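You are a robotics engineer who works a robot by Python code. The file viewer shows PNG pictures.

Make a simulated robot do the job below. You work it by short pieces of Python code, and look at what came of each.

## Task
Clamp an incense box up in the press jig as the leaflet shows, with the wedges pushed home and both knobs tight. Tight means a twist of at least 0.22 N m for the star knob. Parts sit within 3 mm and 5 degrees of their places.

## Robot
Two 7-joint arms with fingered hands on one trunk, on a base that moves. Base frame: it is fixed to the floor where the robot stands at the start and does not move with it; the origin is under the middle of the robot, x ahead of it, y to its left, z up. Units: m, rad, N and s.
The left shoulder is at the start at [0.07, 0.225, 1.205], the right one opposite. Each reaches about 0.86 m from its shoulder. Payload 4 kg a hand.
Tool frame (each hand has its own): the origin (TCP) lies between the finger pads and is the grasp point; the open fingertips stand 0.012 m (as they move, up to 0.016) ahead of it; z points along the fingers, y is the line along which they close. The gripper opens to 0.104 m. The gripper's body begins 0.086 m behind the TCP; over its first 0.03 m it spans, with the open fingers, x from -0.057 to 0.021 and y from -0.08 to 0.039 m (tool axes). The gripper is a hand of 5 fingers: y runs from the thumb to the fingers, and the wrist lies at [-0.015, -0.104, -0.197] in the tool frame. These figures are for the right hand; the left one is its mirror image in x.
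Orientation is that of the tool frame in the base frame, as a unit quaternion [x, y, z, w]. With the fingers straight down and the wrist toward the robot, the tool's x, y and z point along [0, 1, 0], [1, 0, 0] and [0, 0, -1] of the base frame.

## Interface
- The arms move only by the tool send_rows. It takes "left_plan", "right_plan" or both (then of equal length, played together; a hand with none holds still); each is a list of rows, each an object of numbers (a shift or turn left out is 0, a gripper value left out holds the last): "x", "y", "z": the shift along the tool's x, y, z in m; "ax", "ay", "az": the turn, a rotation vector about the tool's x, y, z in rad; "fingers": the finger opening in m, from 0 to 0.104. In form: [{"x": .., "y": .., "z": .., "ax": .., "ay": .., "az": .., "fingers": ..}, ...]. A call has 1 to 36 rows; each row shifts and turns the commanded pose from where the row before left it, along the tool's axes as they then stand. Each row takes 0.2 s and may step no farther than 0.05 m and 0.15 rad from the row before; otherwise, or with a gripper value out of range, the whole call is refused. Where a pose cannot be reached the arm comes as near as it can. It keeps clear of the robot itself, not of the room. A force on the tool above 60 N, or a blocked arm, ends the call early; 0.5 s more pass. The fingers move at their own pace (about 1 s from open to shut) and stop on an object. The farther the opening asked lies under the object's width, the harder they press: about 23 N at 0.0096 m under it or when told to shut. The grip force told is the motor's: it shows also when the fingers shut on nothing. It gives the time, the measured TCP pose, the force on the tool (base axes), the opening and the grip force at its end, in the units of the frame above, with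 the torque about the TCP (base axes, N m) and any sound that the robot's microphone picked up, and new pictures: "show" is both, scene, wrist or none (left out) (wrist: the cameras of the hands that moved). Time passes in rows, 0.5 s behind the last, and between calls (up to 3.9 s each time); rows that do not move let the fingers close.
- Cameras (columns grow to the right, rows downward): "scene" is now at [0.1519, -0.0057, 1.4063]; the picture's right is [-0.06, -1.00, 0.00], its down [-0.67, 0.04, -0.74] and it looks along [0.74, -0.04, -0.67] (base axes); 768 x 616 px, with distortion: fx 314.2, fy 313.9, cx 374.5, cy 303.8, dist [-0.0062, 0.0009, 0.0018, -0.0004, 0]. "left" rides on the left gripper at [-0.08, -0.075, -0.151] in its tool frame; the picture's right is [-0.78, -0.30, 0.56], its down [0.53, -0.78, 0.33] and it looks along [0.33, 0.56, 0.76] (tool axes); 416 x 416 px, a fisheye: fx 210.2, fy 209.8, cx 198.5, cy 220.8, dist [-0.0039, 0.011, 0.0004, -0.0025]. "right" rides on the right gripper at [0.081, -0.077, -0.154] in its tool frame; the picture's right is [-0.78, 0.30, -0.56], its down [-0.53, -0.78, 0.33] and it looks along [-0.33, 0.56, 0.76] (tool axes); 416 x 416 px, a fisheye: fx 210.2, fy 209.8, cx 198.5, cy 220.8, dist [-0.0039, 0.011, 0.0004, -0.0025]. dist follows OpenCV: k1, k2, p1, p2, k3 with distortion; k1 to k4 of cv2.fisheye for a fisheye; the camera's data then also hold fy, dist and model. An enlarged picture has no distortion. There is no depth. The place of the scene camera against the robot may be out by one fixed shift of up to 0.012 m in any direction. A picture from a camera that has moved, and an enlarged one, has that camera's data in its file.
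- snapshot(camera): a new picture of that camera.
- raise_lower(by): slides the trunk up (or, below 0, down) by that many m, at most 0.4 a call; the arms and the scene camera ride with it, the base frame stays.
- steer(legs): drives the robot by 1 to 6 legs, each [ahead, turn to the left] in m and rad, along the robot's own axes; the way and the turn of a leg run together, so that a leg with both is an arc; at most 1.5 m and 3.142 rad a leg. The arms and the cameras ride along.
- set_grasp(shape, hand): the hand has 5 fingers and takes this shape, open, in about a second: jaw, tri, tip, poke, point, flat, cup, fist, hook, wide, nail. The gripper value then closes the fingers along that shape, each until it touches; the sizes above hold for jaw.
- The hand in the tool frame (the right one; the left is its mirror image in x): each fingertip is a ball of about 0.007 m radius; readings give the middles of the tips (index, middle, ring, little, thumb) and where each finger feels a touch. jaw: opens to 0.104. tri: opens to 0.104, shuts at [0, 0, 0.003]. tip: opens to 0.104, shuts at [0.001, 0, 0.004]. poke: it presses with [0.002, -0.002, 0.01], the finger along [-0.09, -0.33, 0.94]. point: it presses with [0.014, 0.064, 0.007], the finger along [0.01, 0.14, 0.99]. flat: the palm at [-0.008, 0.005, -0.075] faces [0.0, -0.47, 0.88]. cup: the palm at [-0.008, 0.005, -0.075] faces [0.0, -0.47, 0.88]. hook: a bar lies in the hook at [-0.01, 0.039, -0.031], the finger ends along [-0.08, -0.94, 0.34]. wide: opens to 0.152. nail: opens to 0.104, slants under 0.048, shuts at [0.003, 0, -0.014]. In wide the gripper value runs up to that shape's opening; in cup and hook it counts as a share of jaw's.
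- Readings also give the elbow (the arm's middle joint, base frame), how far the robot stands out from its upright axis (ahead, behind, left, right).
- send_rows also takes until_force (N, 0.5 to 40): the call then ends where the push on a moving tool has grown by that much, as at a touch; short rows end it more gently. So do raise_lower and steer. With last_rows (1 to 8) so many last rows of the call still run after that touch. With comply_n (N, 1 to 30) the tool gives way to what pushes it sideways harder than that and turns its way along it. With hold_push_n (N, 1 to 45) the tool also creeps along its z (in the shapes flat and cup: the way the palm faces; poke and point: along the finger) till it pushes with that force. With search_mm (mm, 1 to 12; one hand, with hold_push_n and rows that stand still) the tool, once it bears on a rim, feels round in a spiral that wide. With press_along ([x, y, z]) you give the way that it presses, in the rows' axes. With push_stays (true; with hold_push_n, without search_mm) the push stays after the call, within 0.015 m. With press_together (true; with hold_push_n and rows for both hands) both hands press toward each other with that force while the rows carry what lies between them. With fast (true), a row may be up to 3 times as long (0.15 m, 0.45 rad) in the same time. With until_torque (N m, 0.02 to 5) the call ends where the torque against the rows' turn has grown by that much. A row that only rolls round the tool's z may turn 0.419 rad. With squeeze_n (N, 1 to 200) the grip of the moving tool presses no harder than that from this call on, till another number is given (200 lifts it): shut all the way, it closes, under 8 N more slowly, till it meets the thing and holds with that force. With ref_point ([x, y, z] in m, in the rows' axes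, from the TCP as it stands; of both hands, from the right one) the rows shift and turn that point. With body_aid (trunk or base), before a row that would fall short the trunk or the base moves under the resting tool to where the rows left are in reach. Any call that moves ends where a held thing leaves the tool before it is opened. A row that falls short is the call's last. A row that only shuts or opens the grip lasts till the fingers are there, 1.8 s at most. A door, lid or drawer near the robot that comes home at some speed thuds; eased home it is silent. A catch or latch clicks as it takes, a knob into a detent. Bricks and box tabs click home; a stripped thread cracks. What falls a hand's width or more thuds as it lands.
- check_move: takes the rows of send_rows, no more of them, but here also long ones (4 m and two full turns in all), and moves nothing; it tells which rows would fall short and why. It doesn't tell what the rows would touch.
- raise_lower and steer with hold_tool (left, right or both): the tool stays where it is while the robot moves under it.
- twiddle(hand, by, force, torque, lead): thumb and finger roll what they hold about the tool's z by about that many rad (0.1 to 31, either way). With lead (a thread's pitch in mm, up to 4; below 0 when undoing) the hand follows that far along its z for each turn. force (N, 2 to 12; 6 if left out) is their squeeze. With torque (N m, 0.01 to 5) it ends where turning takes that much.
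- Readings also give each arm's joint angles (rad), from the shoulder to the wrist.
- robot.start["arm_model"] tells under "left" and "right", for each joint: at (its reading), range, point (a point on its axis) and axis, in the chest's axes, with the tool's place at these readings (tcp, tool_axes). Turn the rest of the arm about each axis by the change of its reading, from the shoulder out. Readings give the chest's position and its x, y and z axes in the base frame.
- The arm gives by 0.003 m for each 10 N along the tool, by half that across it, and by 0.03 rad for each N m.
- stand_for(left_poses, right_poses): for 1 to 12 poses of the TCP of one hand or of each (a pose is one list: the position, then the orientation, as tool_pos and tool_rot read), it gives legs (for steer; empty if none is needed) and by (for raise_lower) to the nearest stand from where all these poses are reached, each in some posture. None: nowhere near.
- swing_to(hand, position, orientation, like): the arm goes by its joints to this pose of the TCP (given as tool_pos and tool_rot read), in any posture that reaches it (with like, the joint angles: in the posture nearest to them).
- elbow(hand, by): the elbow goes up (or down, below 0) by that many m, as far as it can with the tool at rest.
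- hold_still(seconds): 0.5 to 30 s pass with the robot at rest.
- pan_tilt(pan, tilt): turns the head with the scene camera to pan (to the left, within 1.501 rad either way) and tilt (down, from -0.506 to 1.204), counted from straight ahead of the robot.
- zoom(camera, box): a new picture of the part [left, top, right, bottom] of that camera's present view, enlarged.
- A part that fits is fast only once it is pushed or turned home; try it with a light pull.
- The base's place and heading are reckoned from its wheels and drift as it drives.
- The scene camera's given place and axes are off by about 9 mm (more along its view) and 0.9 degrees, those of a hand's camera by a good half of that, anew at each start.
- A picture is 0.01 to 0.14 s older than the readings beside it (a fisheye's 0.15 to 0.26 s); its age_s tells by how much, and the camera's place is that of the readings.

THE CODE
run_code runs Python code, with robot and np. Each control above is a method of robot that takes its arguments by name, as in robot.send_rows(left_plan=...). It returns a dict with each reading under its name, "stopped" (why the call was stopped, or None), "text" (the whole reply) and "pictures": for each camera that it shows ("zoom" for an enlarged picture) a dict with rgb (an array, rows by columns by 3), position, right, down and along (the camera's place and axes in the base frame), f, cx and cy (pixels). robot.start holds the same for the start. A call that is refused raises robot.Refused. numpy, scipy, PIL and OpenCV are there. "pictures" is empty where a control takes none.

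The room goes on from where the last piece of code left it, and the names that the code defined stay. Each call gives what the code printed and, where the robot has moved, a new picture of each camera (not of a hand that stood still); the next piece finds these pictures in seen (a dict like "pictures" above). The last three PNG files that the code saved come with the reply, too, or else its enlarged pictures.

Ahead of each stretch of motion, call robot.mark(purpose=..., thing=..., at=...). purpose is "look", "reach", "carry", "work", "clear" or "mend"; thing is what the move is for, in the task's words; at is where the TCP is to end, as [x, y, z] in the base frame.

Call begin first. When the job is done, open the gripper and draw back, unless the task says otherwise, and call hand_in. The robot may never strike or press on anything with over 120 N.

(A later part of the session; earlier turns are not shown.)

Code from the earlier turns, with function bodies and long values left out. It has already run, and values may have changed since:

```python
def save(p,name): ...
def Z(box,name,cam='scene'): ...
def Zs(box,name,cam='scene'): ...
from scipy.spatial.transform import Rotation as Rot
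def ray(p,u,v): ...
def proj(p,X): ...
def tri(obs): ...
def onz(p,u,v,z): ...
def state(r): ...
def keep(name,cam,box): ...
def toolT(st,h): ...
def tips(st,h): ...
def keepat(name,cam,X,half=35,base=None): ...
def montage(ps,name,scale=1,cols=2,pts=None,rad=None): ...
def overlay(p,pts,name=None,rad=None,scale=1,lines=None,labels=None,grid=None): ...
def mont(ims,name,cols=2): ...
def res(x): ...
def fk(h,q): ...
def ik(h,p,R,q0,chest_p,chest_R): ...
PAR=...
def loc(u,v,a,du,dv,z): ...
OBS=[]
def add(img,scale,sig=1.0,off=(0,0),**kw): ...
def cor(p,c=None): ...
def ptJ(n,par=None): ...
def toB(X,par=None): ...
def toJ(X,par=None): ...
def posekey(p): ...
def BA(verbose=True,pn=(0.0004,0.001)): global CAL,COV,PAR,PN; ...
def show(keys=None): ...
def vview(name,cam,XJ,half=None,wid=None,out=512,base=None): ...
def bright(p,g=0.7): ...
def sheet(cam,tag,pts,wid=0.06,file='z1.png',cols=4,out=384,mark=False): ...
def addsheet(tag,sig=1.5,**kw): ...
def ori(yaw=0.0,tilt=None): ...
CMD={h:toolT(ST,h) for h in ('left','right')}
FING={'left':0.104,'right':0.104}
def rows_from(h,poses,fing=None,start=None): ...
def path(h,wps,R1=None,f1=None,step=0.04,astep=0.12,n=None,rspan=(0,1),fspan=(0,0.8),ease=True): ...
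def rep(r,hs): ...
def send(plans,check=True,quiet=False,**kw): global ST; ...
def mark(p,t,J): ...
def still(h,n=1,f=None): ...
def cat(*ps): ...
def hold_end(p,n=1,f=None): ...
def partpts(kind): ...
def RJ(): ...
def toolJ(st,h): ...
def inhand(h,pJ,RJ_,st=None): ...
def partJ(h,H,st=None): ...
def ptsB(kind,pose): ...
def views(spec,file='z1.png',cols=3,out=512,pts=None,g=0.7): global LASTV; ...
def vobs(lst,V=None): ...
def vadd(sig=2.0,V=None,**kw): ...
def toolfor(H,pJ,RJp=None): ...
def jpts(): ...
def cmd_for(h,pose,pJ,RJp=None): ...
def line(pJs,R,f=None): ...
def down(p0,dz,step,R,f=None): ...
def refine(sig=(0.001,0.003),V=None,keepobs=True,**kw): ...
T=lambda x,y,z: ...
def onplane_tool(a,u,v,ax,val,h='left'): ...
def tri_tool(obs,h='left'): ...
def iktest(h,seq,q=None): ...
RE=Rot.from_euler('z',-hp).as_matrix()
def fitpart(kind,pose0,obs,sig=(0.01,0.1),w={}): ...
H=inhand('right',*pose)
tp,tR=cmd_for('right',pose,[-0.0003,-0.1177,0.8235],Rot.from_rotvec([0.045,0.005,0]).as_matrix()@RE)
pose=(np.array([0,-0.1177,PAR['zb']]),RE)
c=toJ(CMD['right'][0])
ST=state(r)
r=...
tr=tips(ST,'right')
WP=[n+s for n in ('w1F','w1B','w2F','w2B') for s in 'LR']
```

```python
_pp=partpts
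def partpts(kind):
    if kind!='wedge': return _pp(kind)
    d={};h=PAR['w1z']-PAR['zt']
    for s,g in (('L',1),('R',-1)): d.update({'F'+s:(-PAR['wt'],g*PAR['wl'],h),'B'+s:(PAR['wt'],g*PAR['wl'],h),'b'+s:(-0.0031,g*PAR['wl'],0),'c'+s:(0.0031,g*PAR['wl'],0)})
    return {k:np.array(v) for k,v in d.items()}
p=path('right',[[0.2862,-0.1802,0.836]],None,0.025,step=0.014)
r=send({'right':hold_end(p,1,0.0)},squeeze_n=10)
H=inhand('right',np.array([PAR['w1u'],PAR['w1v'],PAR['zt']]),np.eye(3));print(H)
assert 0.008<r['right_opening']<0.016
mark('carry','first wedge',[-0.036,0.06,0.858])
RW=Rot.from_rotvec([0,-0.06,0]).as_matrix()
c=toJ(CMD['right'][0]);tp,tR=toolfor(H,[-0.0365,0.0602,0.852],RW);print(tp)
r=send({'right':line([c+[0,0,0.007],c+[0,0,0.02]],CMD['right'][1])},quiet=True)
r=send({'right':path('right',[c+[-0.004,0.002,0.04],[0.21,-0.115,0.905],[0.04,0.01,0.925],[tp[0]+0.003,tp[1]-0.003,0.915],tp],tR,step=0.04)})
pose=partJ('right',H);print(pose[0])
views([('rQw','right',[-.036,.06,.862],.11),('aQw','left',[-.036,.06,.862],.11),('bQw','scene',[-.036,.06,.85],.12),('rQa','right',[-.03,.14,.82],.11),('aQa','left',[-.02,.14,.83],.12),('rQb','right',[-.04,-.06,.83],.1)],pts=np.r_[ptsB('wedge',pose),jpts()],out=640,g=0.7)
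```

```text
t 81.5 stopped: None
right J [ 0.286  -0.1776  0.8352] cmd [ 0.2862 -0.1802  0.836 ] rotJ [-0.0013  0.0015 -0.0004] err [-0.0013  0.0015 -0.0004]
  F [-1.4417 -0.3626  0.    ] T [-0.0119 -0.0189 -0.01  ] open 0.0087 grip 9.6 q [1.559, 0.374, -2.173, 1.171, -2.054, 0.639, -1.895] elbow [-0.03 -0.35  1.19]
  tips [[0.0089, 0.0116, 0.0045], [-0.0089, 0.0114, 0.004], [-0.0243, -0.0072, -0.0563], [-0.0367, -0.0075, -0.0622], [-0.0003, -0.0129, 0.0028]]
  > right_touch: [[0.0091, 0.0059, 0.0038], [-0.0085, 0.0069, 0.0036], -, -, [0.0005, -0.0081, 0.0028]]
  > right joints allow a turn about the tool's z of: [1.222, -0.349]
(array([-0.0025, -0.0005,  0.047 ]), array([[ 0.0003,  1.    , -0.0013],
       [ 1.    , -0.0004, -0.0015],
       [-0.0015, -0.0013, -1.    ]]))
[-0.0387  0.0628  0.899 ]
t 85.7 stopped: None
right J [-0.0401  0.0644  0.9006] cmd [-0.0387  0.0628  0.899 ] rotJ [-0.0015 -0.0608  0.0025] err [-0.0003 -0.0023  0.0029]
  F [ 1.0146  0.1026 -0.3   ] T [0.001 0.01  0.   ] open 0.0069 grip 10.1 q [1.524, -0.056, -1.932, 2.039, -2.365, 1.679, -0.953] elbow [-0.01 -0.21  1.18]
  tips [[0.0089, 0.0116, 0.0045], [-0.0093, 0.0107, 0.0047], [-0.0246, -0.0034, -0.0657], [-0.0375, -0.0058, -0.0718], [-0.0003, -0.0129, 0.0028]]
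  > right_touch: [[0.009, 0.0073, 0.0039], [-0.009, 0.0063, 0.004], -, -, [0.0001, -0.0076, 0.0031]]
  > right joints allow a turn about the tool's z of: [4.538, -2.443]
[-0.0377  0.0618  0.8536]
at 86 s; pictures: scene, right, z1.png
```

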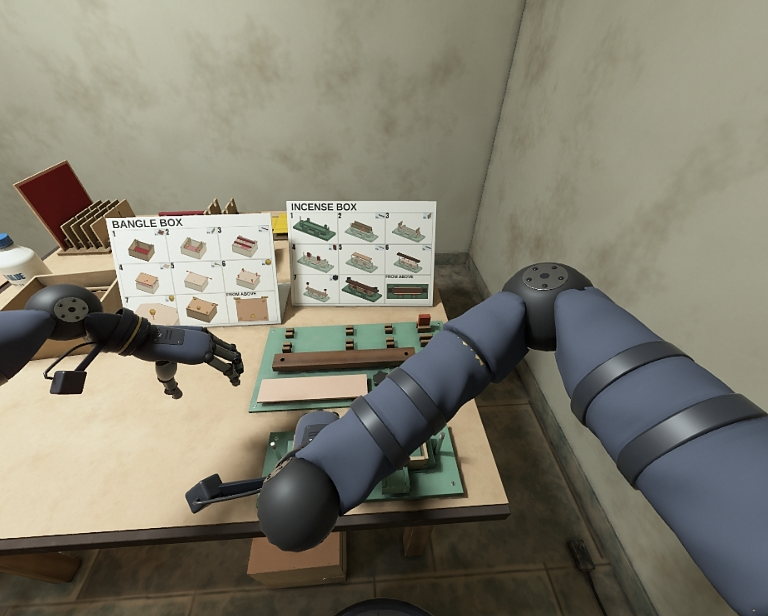

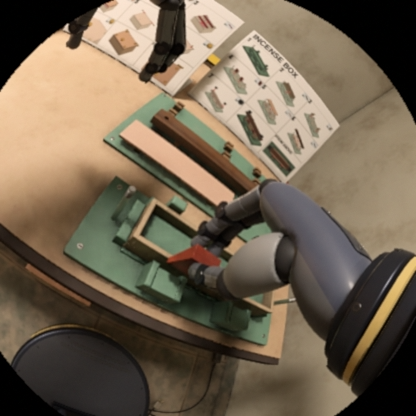

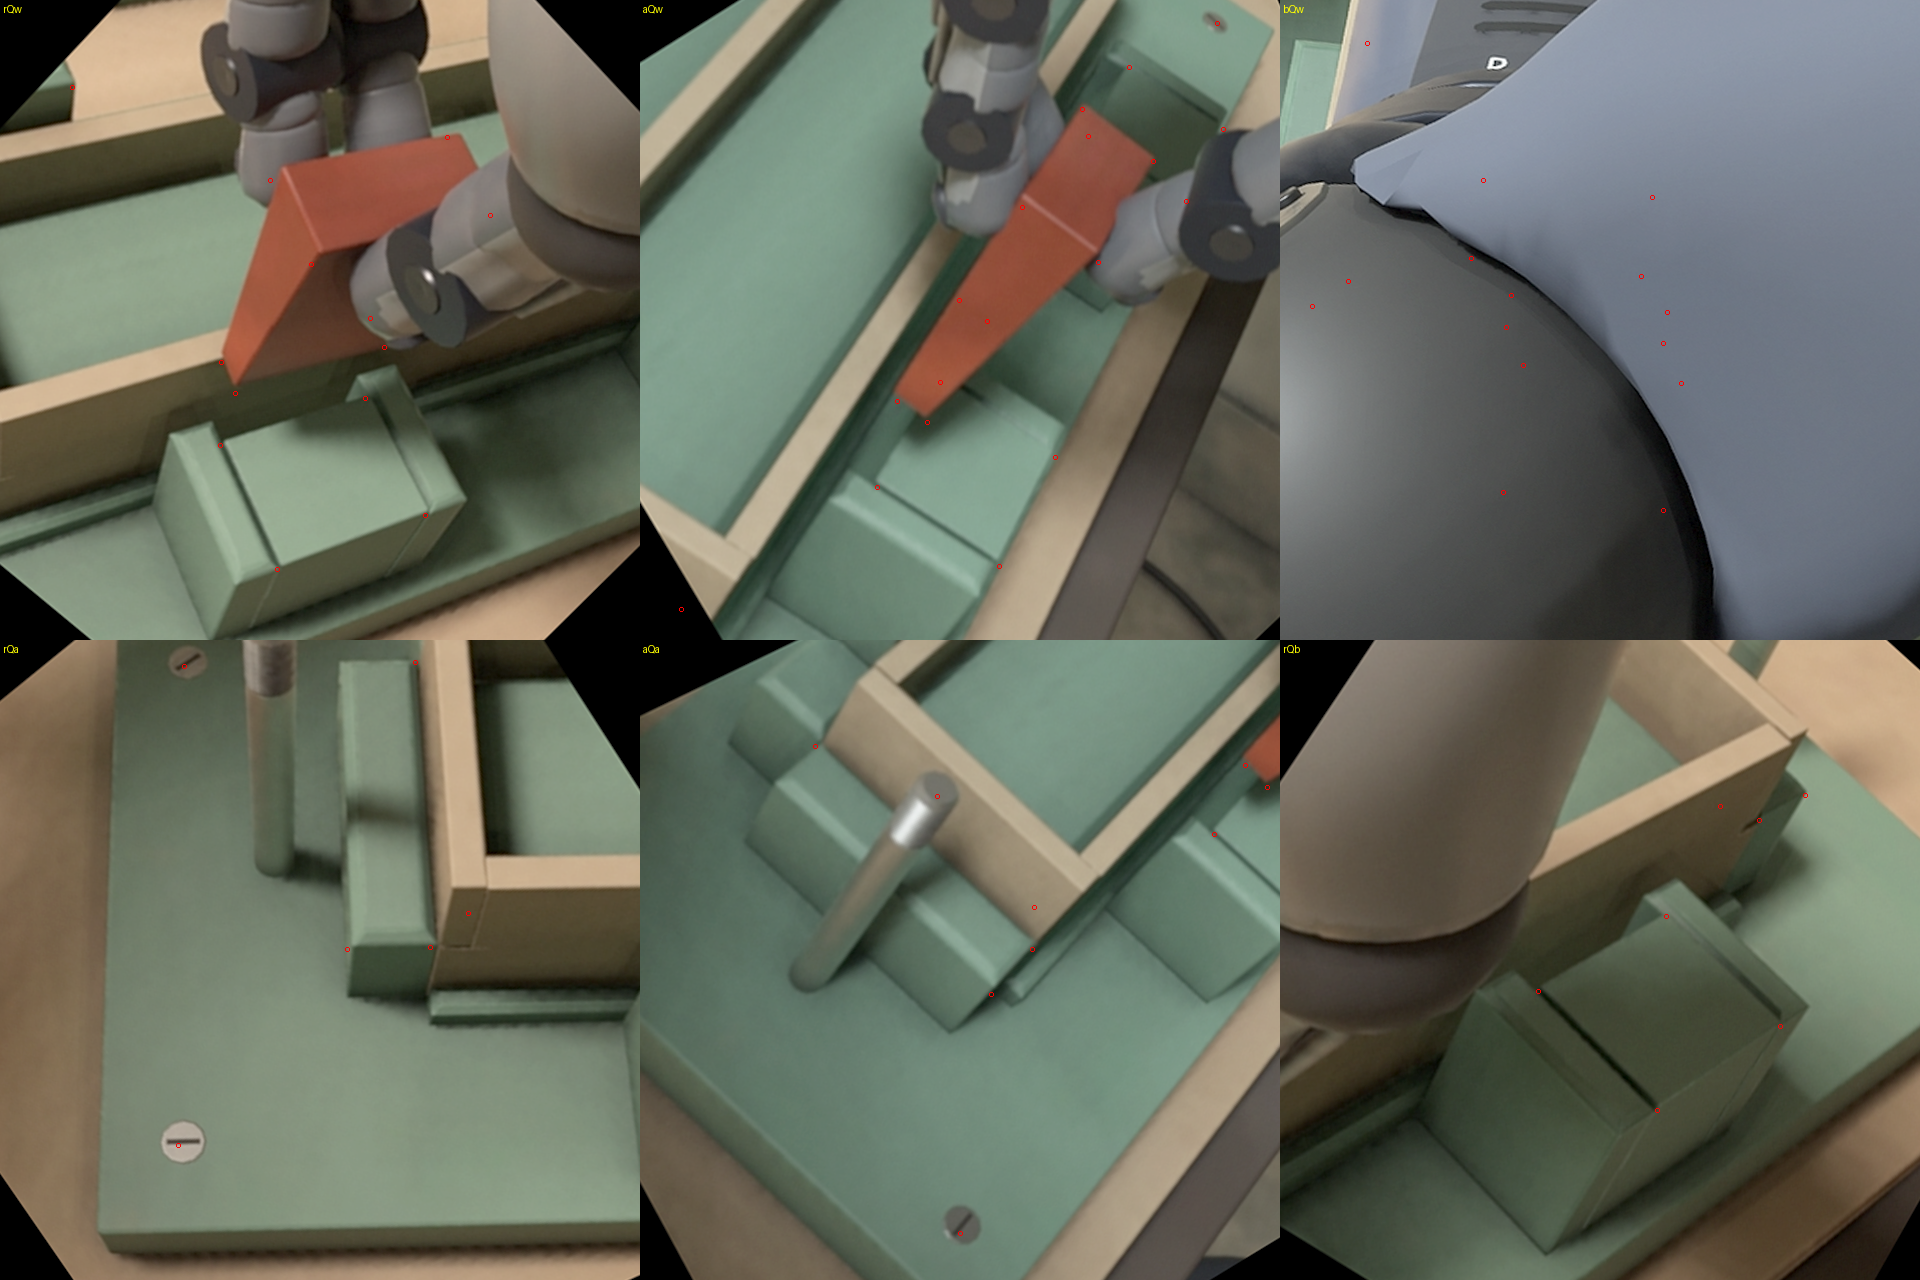

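```python
refine(wRoL=(223,442),wRiL=(367,396),wFoL=(279,567),wFiL=(428,511),scFL=(183,1141),scBL=(187,662),eoL=(351,946),wRiR=(1543,990),wFiR=(1660,1108),wFoR=(1783,1023),wRoL_=(877,484),scFR=(1214,21),rodL=(937,790),scFL_=(962,1225),eoL_=(991,991))
o=vobs([('FL',320,254),('BL',283,168),('BR',460,133),('bL',235,385),('cL',222,355),('FL',1099,251),('BL',1024,197),('BR',1085,107),('FR',1155,159),('bL',925,419),('cL',894,396)])
pose=fitpart('wedge',pose,o);e=Rot.from_matrix(pose[1]).as_rotvec();H=inhand('right',*pose);print(H)
if np.linalg.norm(pose[0][:2]-[-.0365,.0602])<0.004 and np.abs(e-[0,-.06,0]).max()<0.08:
    ps=[]
    for z,u in ((0.848,-.0358),(0.843,-.0355),(0.838,-.0352),(0.833,-.035),(0.828,-.0346),(0.823,-.0342),(0.818,-.0337),(0.814,-.0333),(0.811,-.033),(0.809,-.0328)):
        tp,tR=cmd_for('right',pose,[u,0.0602,z],Rot.from_rotvec([0,-0.065,0]).as_matrix());ps.append((toB(tp),tR))
    print(toJ(ps[-1][0]))
    r=send({'right':(ps,[None]*len(ps))},until_force=5)
    pose=partJ('right',H);print(pose[0])
    views([('rRw','right',[-.036,.06,.84],.1),('aRw','left',[-.036,.06,.84],.1)],pts=np.r_[ptsB('wedge',pose),jpts()],out=768,g=0.7,cols=2)
```

```text
cam right [-0.0002  0.0004 -0.0002 -0.0003  0.0018  0.0023] res [ 0.1 -0.   0.7 -0.1  0.  -0.4 -0.2  0.7 -0.9  0.4  0.7  0.5 -0.2 -0.2 -0.7 -1.1 -0.  -0.3  0.   0.6]
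cam left [-0.0005  0.0012  0.0004 -0.0003  0.0002 -0.0012] res [-1.1 -1.2  0.5 -0.1  0.6  0.9 -0.8  1.8  0.6 -1.2]
part [-0.0377  0.0623  0.8541] rot [ 0.0307 -0.0664 -0.0247] shift [ 0.0001  0.0005  0.0005  0.0317 -0.004  -0.0266] sd [0.0003 0.0003 0.0003 0.0057 0.0055 0.0095]
 res [ 0.1 -0.  -0.5  0.6 -0.3  1.2 -0.3  0.8 -0.1  0.1 -0.1 -0.1  0.  -0.8  0.  -1.1 -0.1 -0.8 -0.2 -1.3  0.3 -0.9]
(array([-0.0021, -0.0004,  0.0466]), array([[-0.0282,  0.9991, -0.0313],
       [ 0.9996,  0.0281, -0.006 ],
       [-0.0051, -0.0314, -0.9995]]))
[-0.0338  0.0621  0.8539]
t 88.2 stopped: None
right J [-0.0335  0.0639  0.8538] cmd [-0.0338  0.0621  0.8539] rotJ [-0.0283 -0.0581  0.0266] err [ 0.0037 -0.0009  0.0025]
  F [-0.1061 -1.0949  3.    ] T [-0.0299  0.0029 -0.01  ] open 0.0069 grip 9.7 q [1.335, -0.024, -1.927, 1.955, -2.538, 1.703, -1.087] elbow [-0.02 -0.22  1.12]
  tips [[0.0089, 0.0116, 0.0045], [-0.0076, 0.0105, 0.0045], [-0.0246, -0.0034, -0.0657], [-0.0375, -0.0058, -0.0718], [-0.0003, -0.0129, 0.0028]]
  > right_touch: [[0.0089, 0.0071, 0.0054], [-0.0078, 0.0069, 0.0064], -, -, [-0.0006, -0.008, 0.0024]]
  > right joints allow a turn about the tool's z of: [5.236, -1.745]
[-0.0312  0.0605  0.8073]
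at 88 s; pictures: scene, right, z1.png
```

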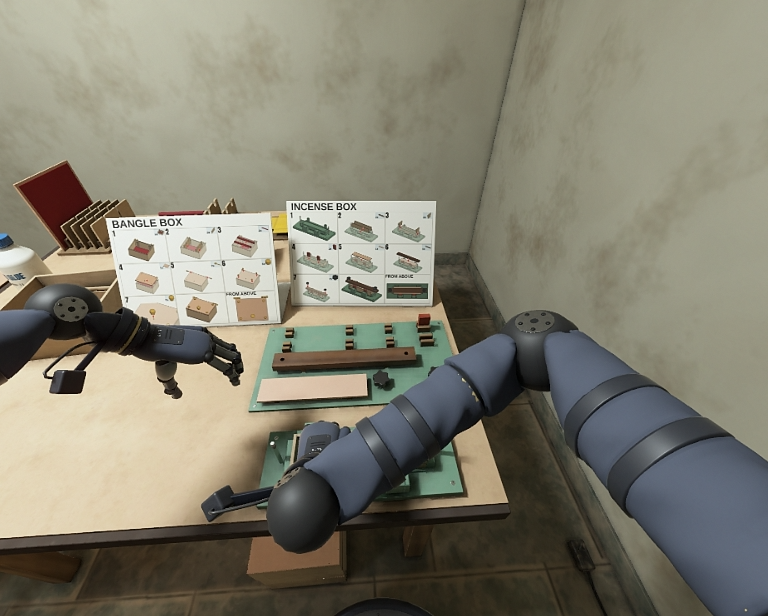

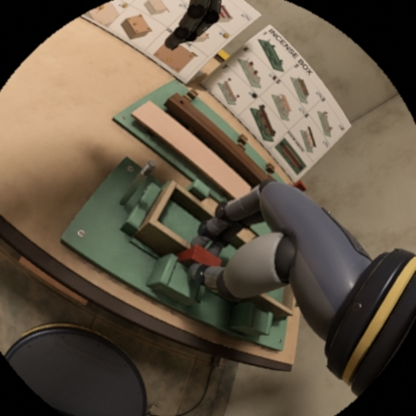

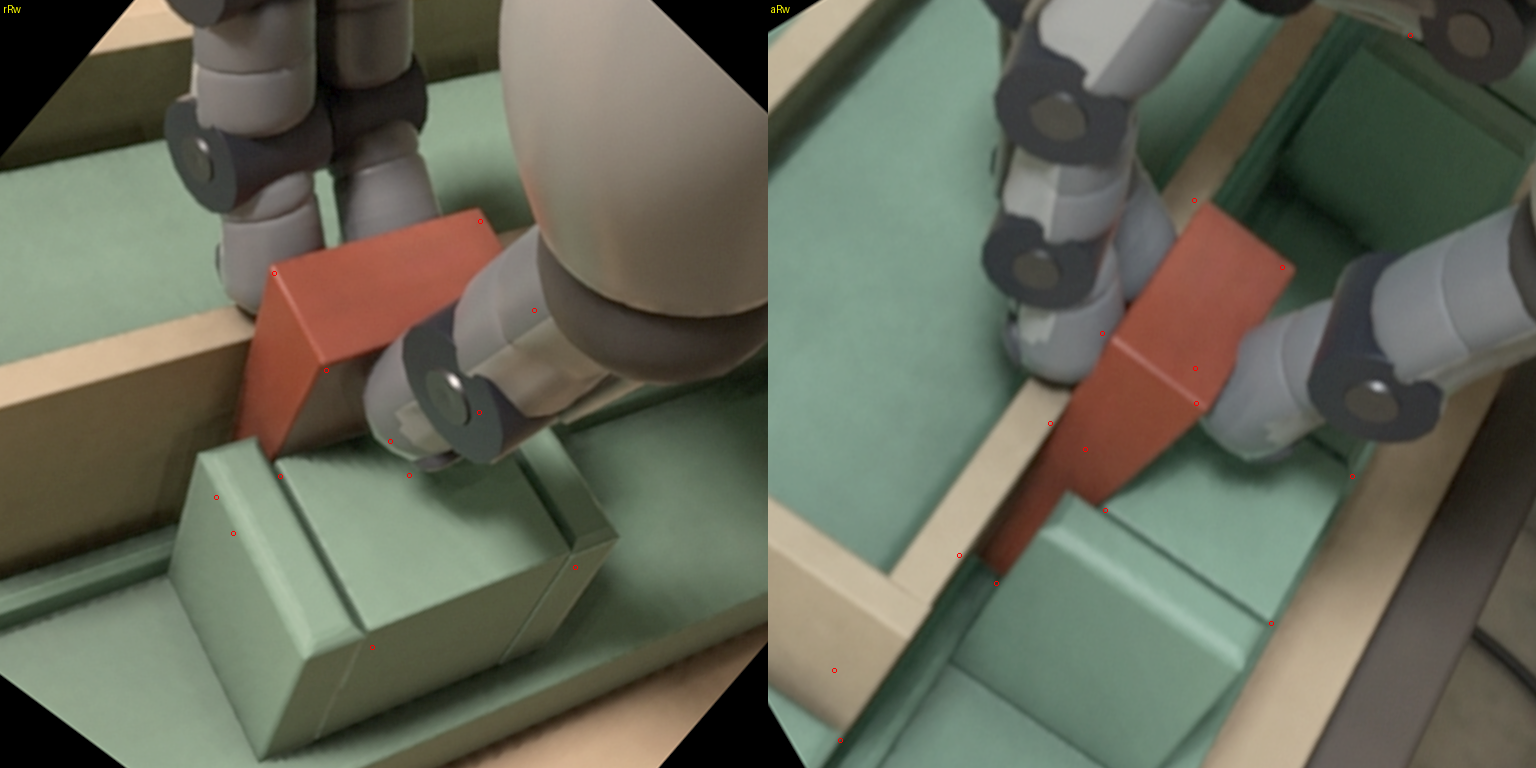

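```python
c=toJ(CMD['right'][0]);Rr=CMD['right'][1]
mark('work','first wedge',[-0.04,0.059,0.863])
r=send({'right':cat(line([c+[-0.001,0,0.001]],Rr,0.021),line([c+[-0.002,-0.001,0.009],[-0.039,0.0595,0.874]],Rr),line([[-0.040,0.059,0.877]],ori(0),0.0),line([[-0.040,0.059,0.877]],ori(0)))},squeeze_n=15)
print(toJ(tips(ST,'right')))
pose=(np.array([-0.0322,0.0602,0.805]),Rot.from_rotvec([0,-0.08,0]).as_matrix())
views([('rSw','right',[-.036,.06,.845],.1),('aSw','left',[-.036,.06,.845],.1)],pts=np.r_[ptsB('wedge',pose),jpts()],out=768,g=0.7,cols=2)
```

```text
t 89.7 stopped: None
right J [-0.0402  0.0603  0.8772] cmd [-0.04   0.059  0.877] rotJ [0.003  0.0027 0.0025] err [0.003  0.0027 0.0025]
  F [-1.1045  0.0066  0.4   ] T [ 0.0209  0.008  -0.04  ] open 0.0039 grip 0.0 q [1.358, 0.016, -1.855, 2.007, -2.459, 1.709, -1.089] elbow [-0.02 -0.24  1.13]
  tips [[0.0088, 0.0039, 0.0042], [-0.0091, 0.0079, 0.0024], [-0.0252, -0.0073, -0.0558], [-0.0366, -0.008, -0.0632], [0.0002, -0.0075, 0.002]]
  > right joints allow a turn about the tool's z of: [4.712, -1.745]
[[-0.0363  0.0691  0.873 ]
 [-0.0323  0.0512  0.8748]
 [-0.0473  0.0349  0.9329]
 [-0.0479  0.0235  0.9403]
 [-0.0477  0.0605  0.8752]]
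at 90 s; pictures: scene, right, z1.png
```

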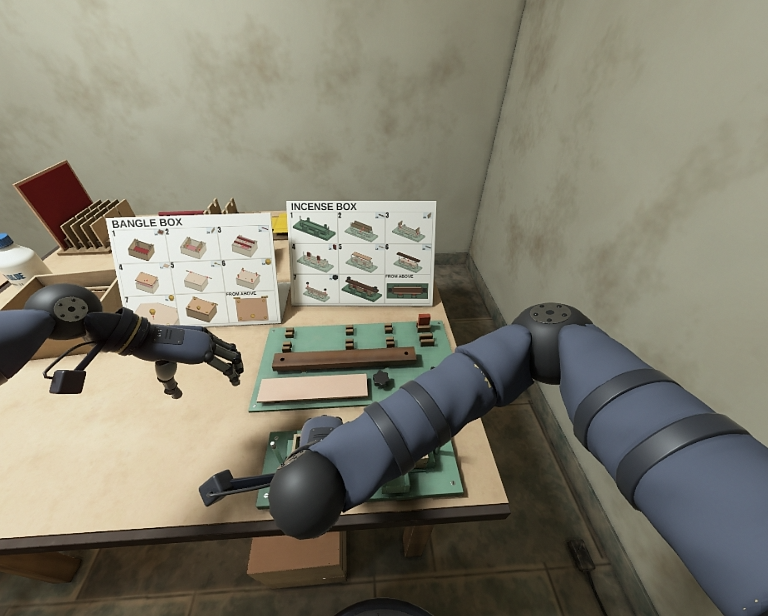

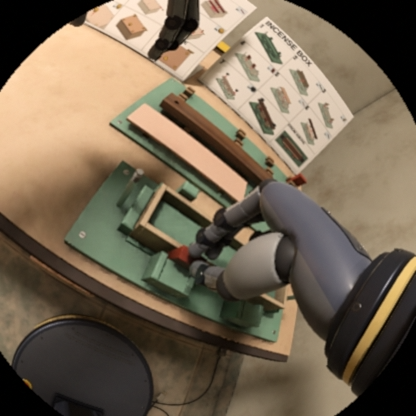

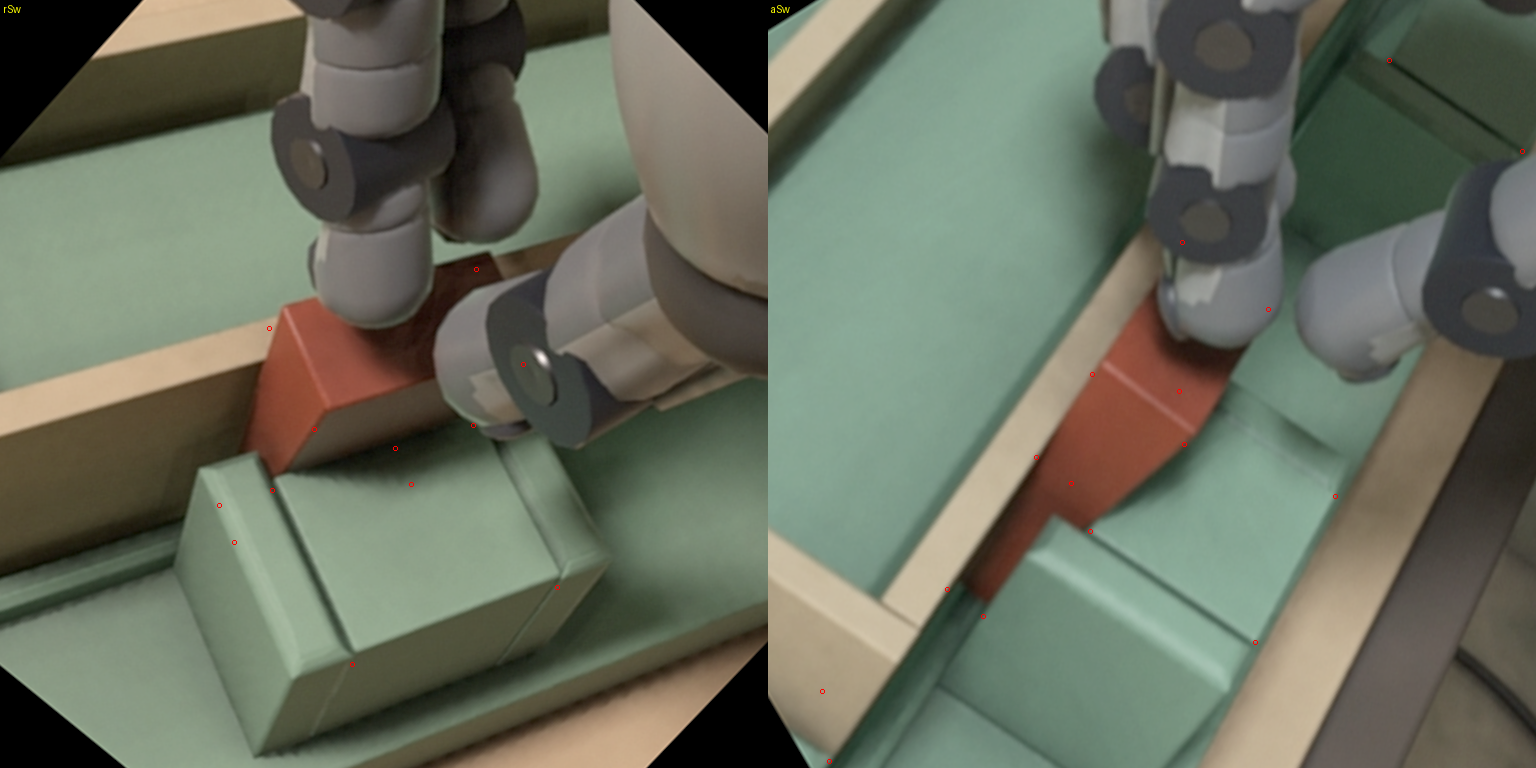

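```python
refine(wRoL=(276,479),wFoL=(355,652),wFiL=(560,574),wRoL_=(1090,527),wFoL_=(1257,638),wRiR=(1389,57),keepobs=False)
o=vobs([('FL',329,408),('BL',284,307),('BR',487,252),('FL',1196,433),('BL',1104,363)])
fitpart('wedge',pose,o,sig=(0.005,0.02))
c=toJ(CMD['right'][0])
r=send({'right':cat(line([c+[0,0,-0.006]],CMD['right'][1]),down(c+[0,0,-0.006],0.022,0.002,CMD['right'][1]))},until_force=25)
print(toJ(tips(ST,'right')))
views([('rTw','right',[-.036,.06,.845],.1),('aTw','left',[-.036,.06,.845],.1)],pts=np.r_[ptsB('wedge',pose),jpts()],out=768,g=0.7,cols=2)
```

```text
cam left [-0.0002  0.0003 -0.0001  0.0003  0.0001 -0.0005] res [ 0.4  0.1 -0.5  0.3  0.1 -0.2]
cam right [-0.0009  0.0005 -0.0004  0.0013  0.0019 -0.0006] res [-0.3 -0.1  0.  -0.1  0.2  0.6]
part [-0.0325  0.06    0.8064] rot [ 0.0144 -0.0778  0.0049] shift [-0.0003 -0.0002  0.0014  0.0142  0.0022  0.0055] sd [0.0009 0.0008 0.0006 0.0144 0.0178 0.0102]
 res [-0.3  0.7 -0.6  0.7  0.7 -0.3 -0.2 -0.9 -0.2 -0.8]
t 92.5 stopped: stopped in row 12 (right hand): the force on the tool changed by as much as was asked; the commanded pose now lies on the row's line, as far along as the tool got
right J [-0.0372  0.0622  0.8675] cmd [-0.0372  0.0622  0.8675] rotJ [ 0.0134 -0.0148 -0.0004] err [ 0.  0. -0.]
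  F [0.4946 0.9568 1.7   ] T [ 0.0449 -0.0546 -0.02  ] open 0.0 grip 15.3 q [1.347, 0.009, -1.885, 1.99, -2.496, 1.688, -1.07] elbow [-0.02 -0.23  1.12]
  tips [[0.0079, 0.0027, 0.0037], [-0.0112, 0.002, 0.0023], [-0.0248, -0.0041, -0.0664], [-0.0373, -0.0065, -0.0696], [-0.0017, -0.004, 0.0023]]
  > right joints allow a turn about the tool's z of: [4.712, -1.745]
  > stopped in row 12 (right hand): the force on the tool changed by as much as was asked; the commanded pose now lies on the row's line, as far along as the tool got
[[-0.0344  0.0702  0.8639]
 [-0.0351  0.051   0.8651]
 [-0.0423  0.0365  0.9335]
 [-0.0447  0.024   0.9365]
 [-0.0411  0.0605  0.8651]]
at 93 s; pictures: scene, right, z1.png
```

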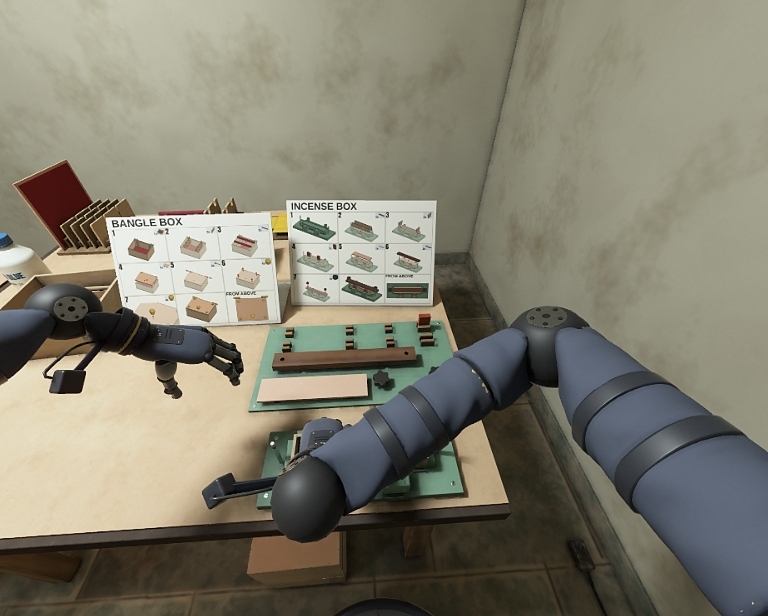

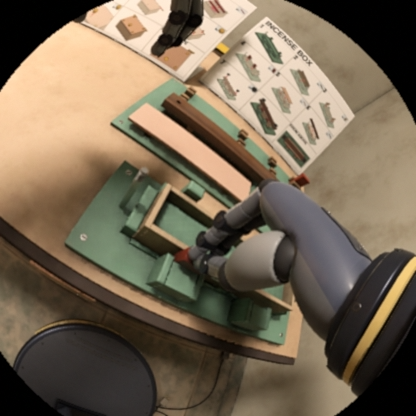

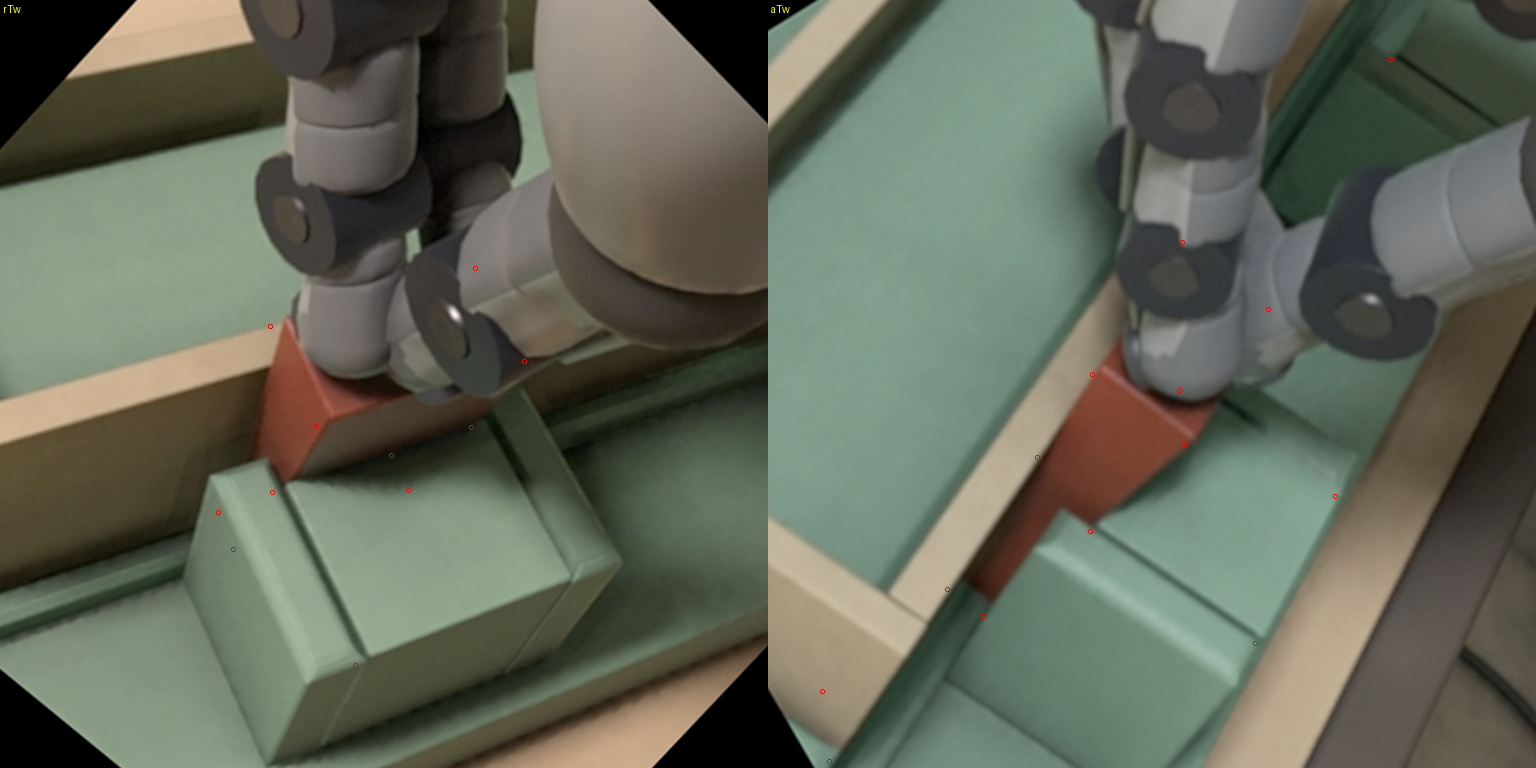

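```python
refine(wRoL=(287,484),wFoL=(368,657),wFiL=(570,582),wRoL_=(1098,522),wFoL_=(1265,635),wRiR=(1397,54),keepobs=False)
o=vobs([('FL',331,420),('BL',288,319),('FL',1193,444),('BL',1101,371)])
fitpart('wedge',pose,o,sig=(0.005,0.02))
c=toJ(CMD['right'][0])
mark('reach','second wedge',[0.336,-0.181,0.836])
r=send({'right':path('right',[c+[0.002,-0.002,0.018],[0.03,0.01,0.905],[0.20,-0.105,0.915],[0.325,-0.176,0.888],[0.3362,-0.1818,0.858]],ori(0),0.028,fspan=(0.15,0.7))})
tr=tips(ST,'right')
views([('rUw','right',[.336,-.175,.83],.1),('bUw','scene',[.336,-.18,.84],.1),('bUj','scene',[-.02,0.06,.83],.17)],pts=np.r_[toB(np.array([ptJ(n) for n in WP[4:]])),tr[[0,1,4]]],out=640,g=0.7)
```

```text
cam left [ 0.      0.0008 -0.0005  0.0015 -0.0004  0.0002] res [ 0.3  0.6 -0.7  0.   0.2 -0.4]
cam right [-0.0003  0.0013 -0.0003  0.0018  0.001   0.0017] res [-0.8  0.8 -0.1  0.2  0.6 -0.8]
part [-0.0322  0.0598  0.8045] rot [ 0.0006 -0.0845 -0.0096] shift [-0.     -0.0004 -0.0005  0.0009 -0.0045 -0.0096] sd [0.001  0.001  0.0007 0.0196 0.0182 0.0166]
 res [ 0.2  0.4 -0.7  0.8 -0.2 -1.4  0.1 -0.9]
t 96.5 stopped: None
right J [ 0.3357 -0.181   0.8555] cmd [ 0.3362 -0.1818  0.858 ] rotJ [-0.004   0.0044  0.0038] err [-0.004   0.0044  0.0038]
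  F [ 0.0096  0.0995 -0.1   ] T [-0.0337 -0.0369 -0.01  ] open 0.029 grip 0.1 q [1.389, 0.316, -1.772, 0.857, -2.005, 0.757, -2.334] elbow [-0.03 -0.33  1.15]
  tips [[0.009, 0.0211, 0.0038], [-0.0076, 0.0207, 0.004], [-0.0253, -0.007, -0.055], [-0.0364, -0.0073, -0.0622], [-0.0001, -0.0219, 0.0037]]
  > right joints allow a turn about the tool's z of: [0.873, -0.349]
at 96 s; pictures: scene, right, z1.png
```

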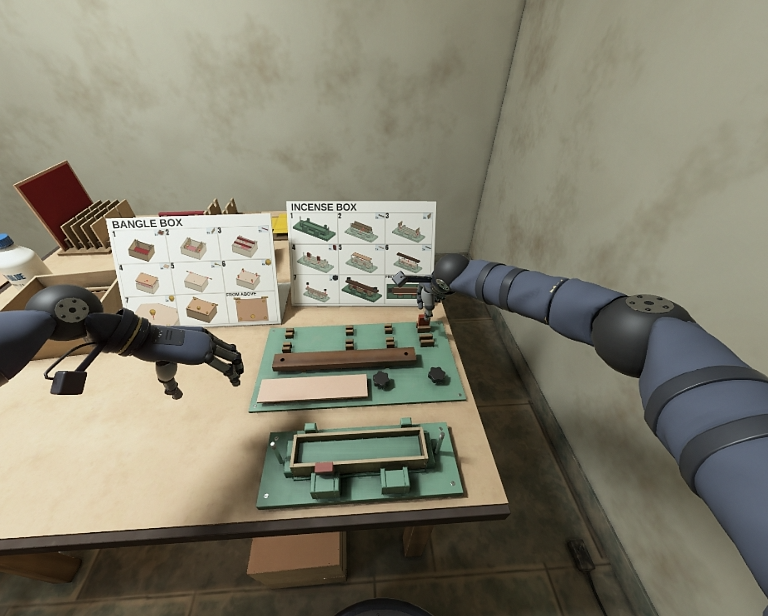

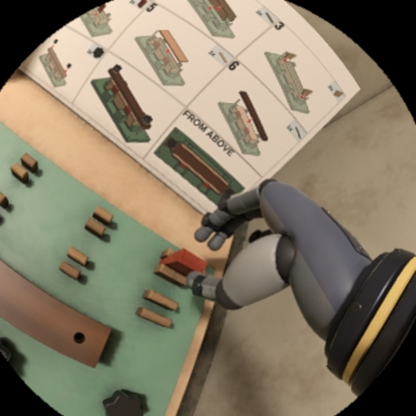

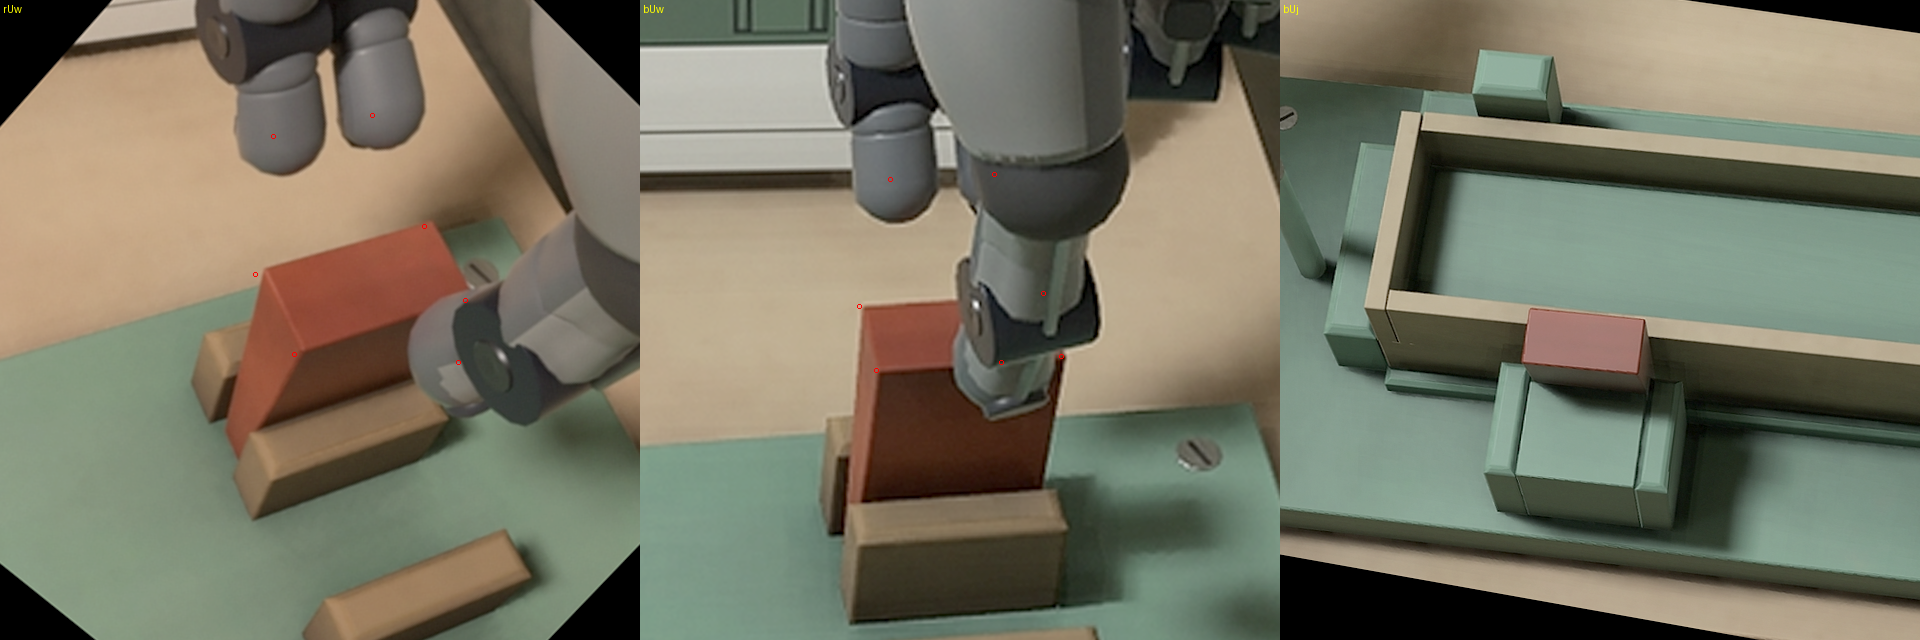

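```python
p=path('right',[[0.3368,-0.1818,0.8385]],None,0.025,step=0.014)
r=send({'right':hold_end(p,1,0.0)},squeeze_n=10)
H=inhand('right',np.array([PAR['w2u'],PAR['w2v'],PAR['zt']]),np.eye(3));print(H)
assert 0.006<r['right_opening']<0.016
mark('carry','second wedge',[-0.036,-0.06,0.858])
c=toJ(CMD['right'][0]);tp,tR=toolfor(H,[-0.036,-0.061,0.851],RW);print(tp)
r=send({'right':line([c+[0,0,0.007],c+[0,0,0.02]],CMD['right'][1])},quiet=True)
r=send({'right':path('right',[c+[-0.004,0.002,0.04],[0.24,-0.15,0.905],[0.05,-0.08,0.925],[tp[0]+0.003,tp[1]-0.001,0.915],tp],tR,step=0.04)})
pose=partJ('right',H);print(pose[0])
views([('rVw','right',[-.036,-.06,.862],.11),('aVw','left',[-.036,-.06,.862],.11),('rVa','right',[-.04,.06,.83],.1)],pts=np.r_[ptsB('wedge',pose),jpts()],out=640,g=0.7)
```

```text
t 98.6 stopped: None
right J [ 0.3379 -0.1809  0.8333] cmd [ 0.3368 -0.1818  0.8385] rotJ [-0.004   0.0044  0.0038] err [-0.004   0.0044  0.0038]
  F [-0.1894  0.1188  0.7   ] T [-0.008   0.0209 -0.01  ] open 0.0109 grip 10.4 q [1.353, 0.288, -1.775, 0.799, -2.007, 0.721, -2.347] elbow [-0.03 -0.33  1.13]
  tips [[0.0089, 0.0108, 0.0039], [-0.007, 0.0099, 0.0048], [-0.0253, -0.0067, -0.0571], [-0.0357, -0.0076, -0.0629], [-0.0004, -0.0135, 0.0026]]
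  > right_touch: [[0.009, 0.0066, 0.0029], [-0.008, 0.0045, 0.0045], -, -, [-0.0004, -0.0077, 0.0019]]
  > right joints allow a turn about the tool's z of: [0.873, -0.175]
(array([ 0.0009, -0.0023,  0.0451]), array([[-0.0038,  1.    , -0.004 ],
       [ 1.    ,  0.0038, -0.0044],
       [-0.0044, -0.004 , -1.    ]]))
[-0.0363 -0.0617  0.8962]
t 102.9 stopped: None
right J [-0.0376 -0.061   0.8939] cmd [-0.0363 -0.0617  0.8962] rotJ [-0.0053 -0.0507  0.0053] err [-0.0012  0.0048  0.0016]
  F [ 0.3854  0.8669 -1.5   ] T [ 0.009  -0.0109  0.01  ] open 0.0091 grip 10.0 q [1.396, 0.391, -1.915, 2.346, -2.606, 1.714, -1.124] elbow [-0.04 -0.36  1.15]
  tips [[0.0089, 0.0108, 0.0039], [-0.007, 0.0099, 0.0048], [-0.0245, -0.0045, -0.0659], [-0.0365, -0.0064, -0.0693], [-0.0004, -0.0135, 0.0026]]
  > right_touch: [[0.0091, 0.0058, 0.003], [-0.008, 0.0052, 0.0044], -, -, [0.0011, -0.0083, 0.002]]
  > right joints allow a turn about the tool's z of: [4.712, -1.571]
[-0.0375 -0.0604  0.8487]
at 103 s; pictures: scene, right, z1.png
```

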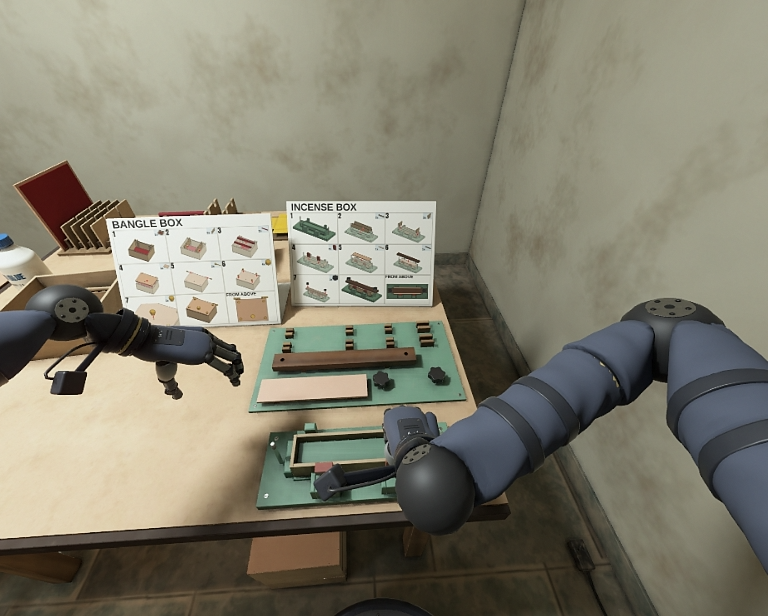

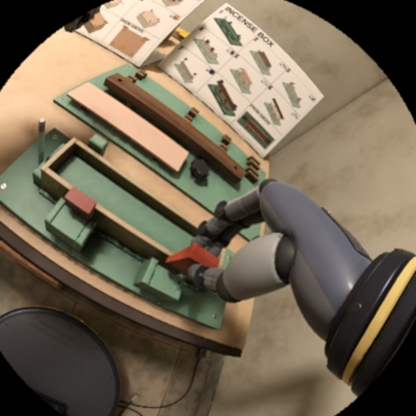

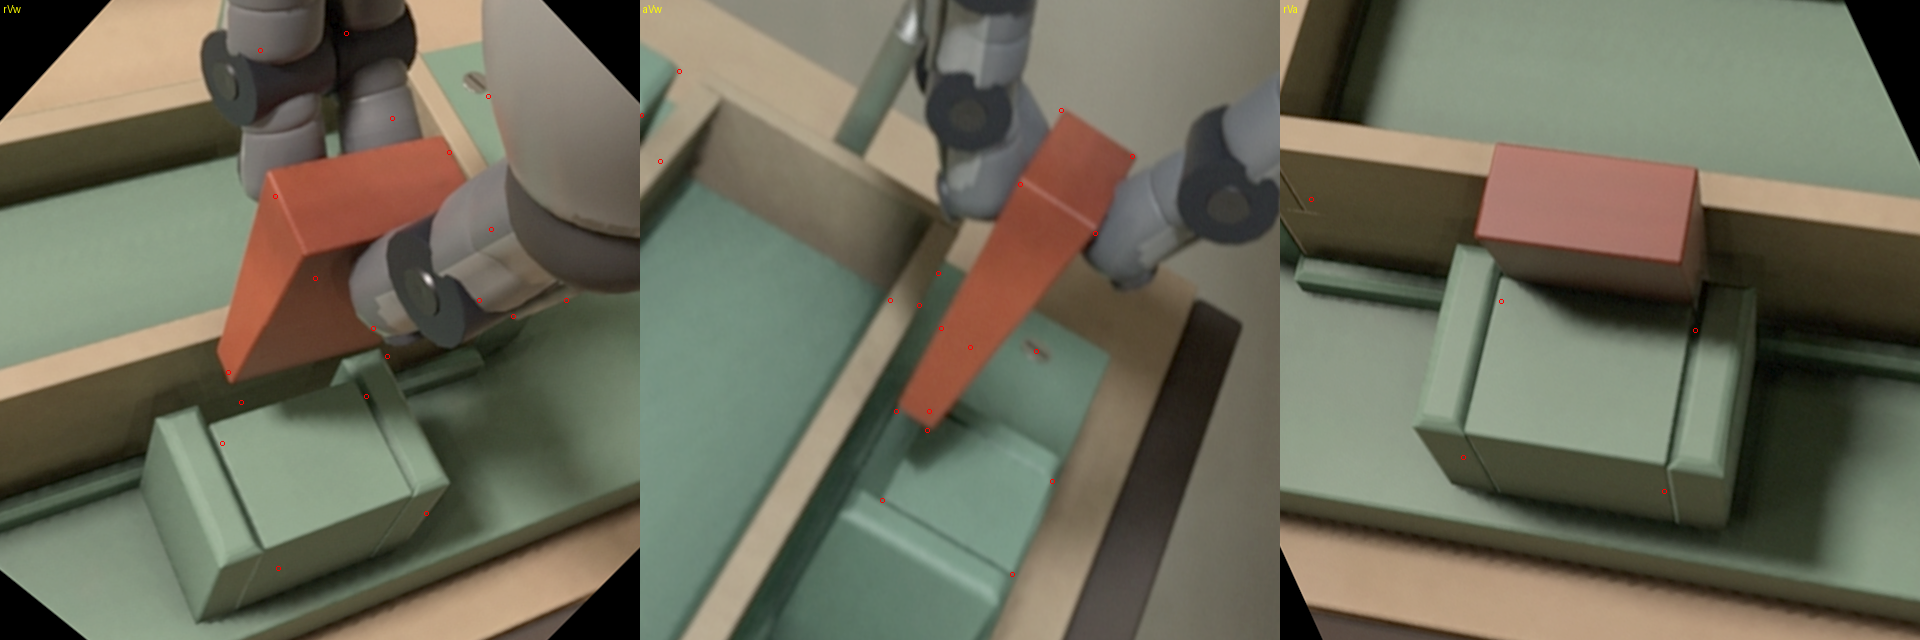

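```python
refine(sig=(0.002,0.005),wRiR=(210,427),wRoR=(354,380),wFiR=(263,548),wFoR=(413,494),scBR=(475,82),wRoL=(1501,278),wFoL=(1466,433),wFiL=(1667,465),wRiR_=(881,498),wFiR_=(1011,572),scFR=(1036,350),poR=(679,65))
o=vobs([('FL',305,256),('BL',267,173),('BR',443,137),('bL',230,383),('cL',217,353),('FL',1095,232),('BL',1022,183),('BR',1066,110),('FR',1135,157),('bL',928,431),('cL',899,409)])
pose=fitpart('wedge',pose,o);e=Rot.from_matrix(pose[1]).as_rotvec();H=inhand('right',*pose);print(H)
if np.linalg.norm(pose[0][:2]-[-.0365,-.0602])<0.004 and np.abs(e-[0,-.06,0]).max()<0.08:
    ps=[]
    for z,u in ((0.846,-.036),(0.842,-.0357),(0.838,-.0353),(0.833,-.035),(0.828,-.0347),(0.823,-.0343),(0.818,-.0339),(0.814,-.0335),(0.812,-.0333)):
        tp,tR=cmd_for('right',pose,[u,-0.0602,z],Rot.from_rotvec([0,-0.065,0]).as_matrix());ps.append((toB(tp),tR))
    print(toJ(ps[-1][0]))
    r=send({'right':(ps,[None]*len(ps))},until_force=5)
    pose=partJ('right',H);print(pose[0])
    views([('rWw','right',[-.036,-.06,.84],.1),('aWw','left',[-.036,-.06,.84],.1)],pts=np.r_[ptsB('wedge',pose),jpts()],out=768,g=0.7,cols=2)
```

```text
cam left [-0.0004 -0.0013 -0.0014 -0.0003  0.0032  0.0022] res [ 0.2 -0.6 -0.1  0.1 -0.1 -0.5  0.1  1. ]
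cam right [-0.0025 -0.0002  0.0006 -0.0027  0.0073 -0.0051] res [-0.3 -1.1 -0.6 -0.6  1.1  0.1 -0.7 -0.2  0.8  0.8  0.6  0.5 -0.4  0.1 -0.9  0.3]
part [-0.038  -0.0608  0.8483] rot [ 0.0123 -0.0509 -0.0286] shift [-0.0005 -0.0004 -0.0004  0.0142  0.0042 -0.0298] sd [0.0002 0.0003 0.0003 0.0057 0.0055 0.0096]
 res [-0.2  0.3  0.3  0.9 -1.   1.1 -0.   0.6  0.3  0.5  0.3 -1.3 -0.3 -1.6 -0.1 -0.6  0.4 -0.6 -0.5 -1.2 -1.  -0.6]
(array([ 0.0005, -0.0028,  0.0455]), array([[-0.0343,  0.9993, -0.0167],
       [ 0.9994,  0.0343, -0.0004],
       [ 0.0001, -0.0167, -0.9999]]))
[-0.0322 -0.0604  0.8599]
t 105.0 stopped: None
right J [-0.0324 -0.0596  0.8578] cmd [-0.0322 -0.0604  0.8599] rotJ [-0.0186 -0.0628  0.0294] err [-0.0021  0.0068 -0.0029]
  F [-0.3275 -0.2697  0.8   ] T [0.0029 0.0299 0.    ] open 0.0098 grip 9.8 q [1.344, 0.375, -2.002, 2.274, -2.714, 1.656, -1.124] elbow [-0.04 -0.36  1.13]
  tips [[0.0098, 0.0105, 0.0039], [-0.007, 0.0099, 0.0048], [-0.0245, -0.0045, -0.0659], [-0.0365, -0.0064, -0.0693], [-0.0004, -0.0135, 0.0026]]
  > right_touch: [[0.0087, 0.0057, 0.0021], [-0.0077, 0.0051, 0.0038], -, -, [0.0005, -0.0091, 0.0011]]
  > right joints allow a turn about the tool's z of: [4.887, -1.571]
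[-0.0323 -0.06    0.8122]
at 105 s; pictures: scene, right, z1.png
```

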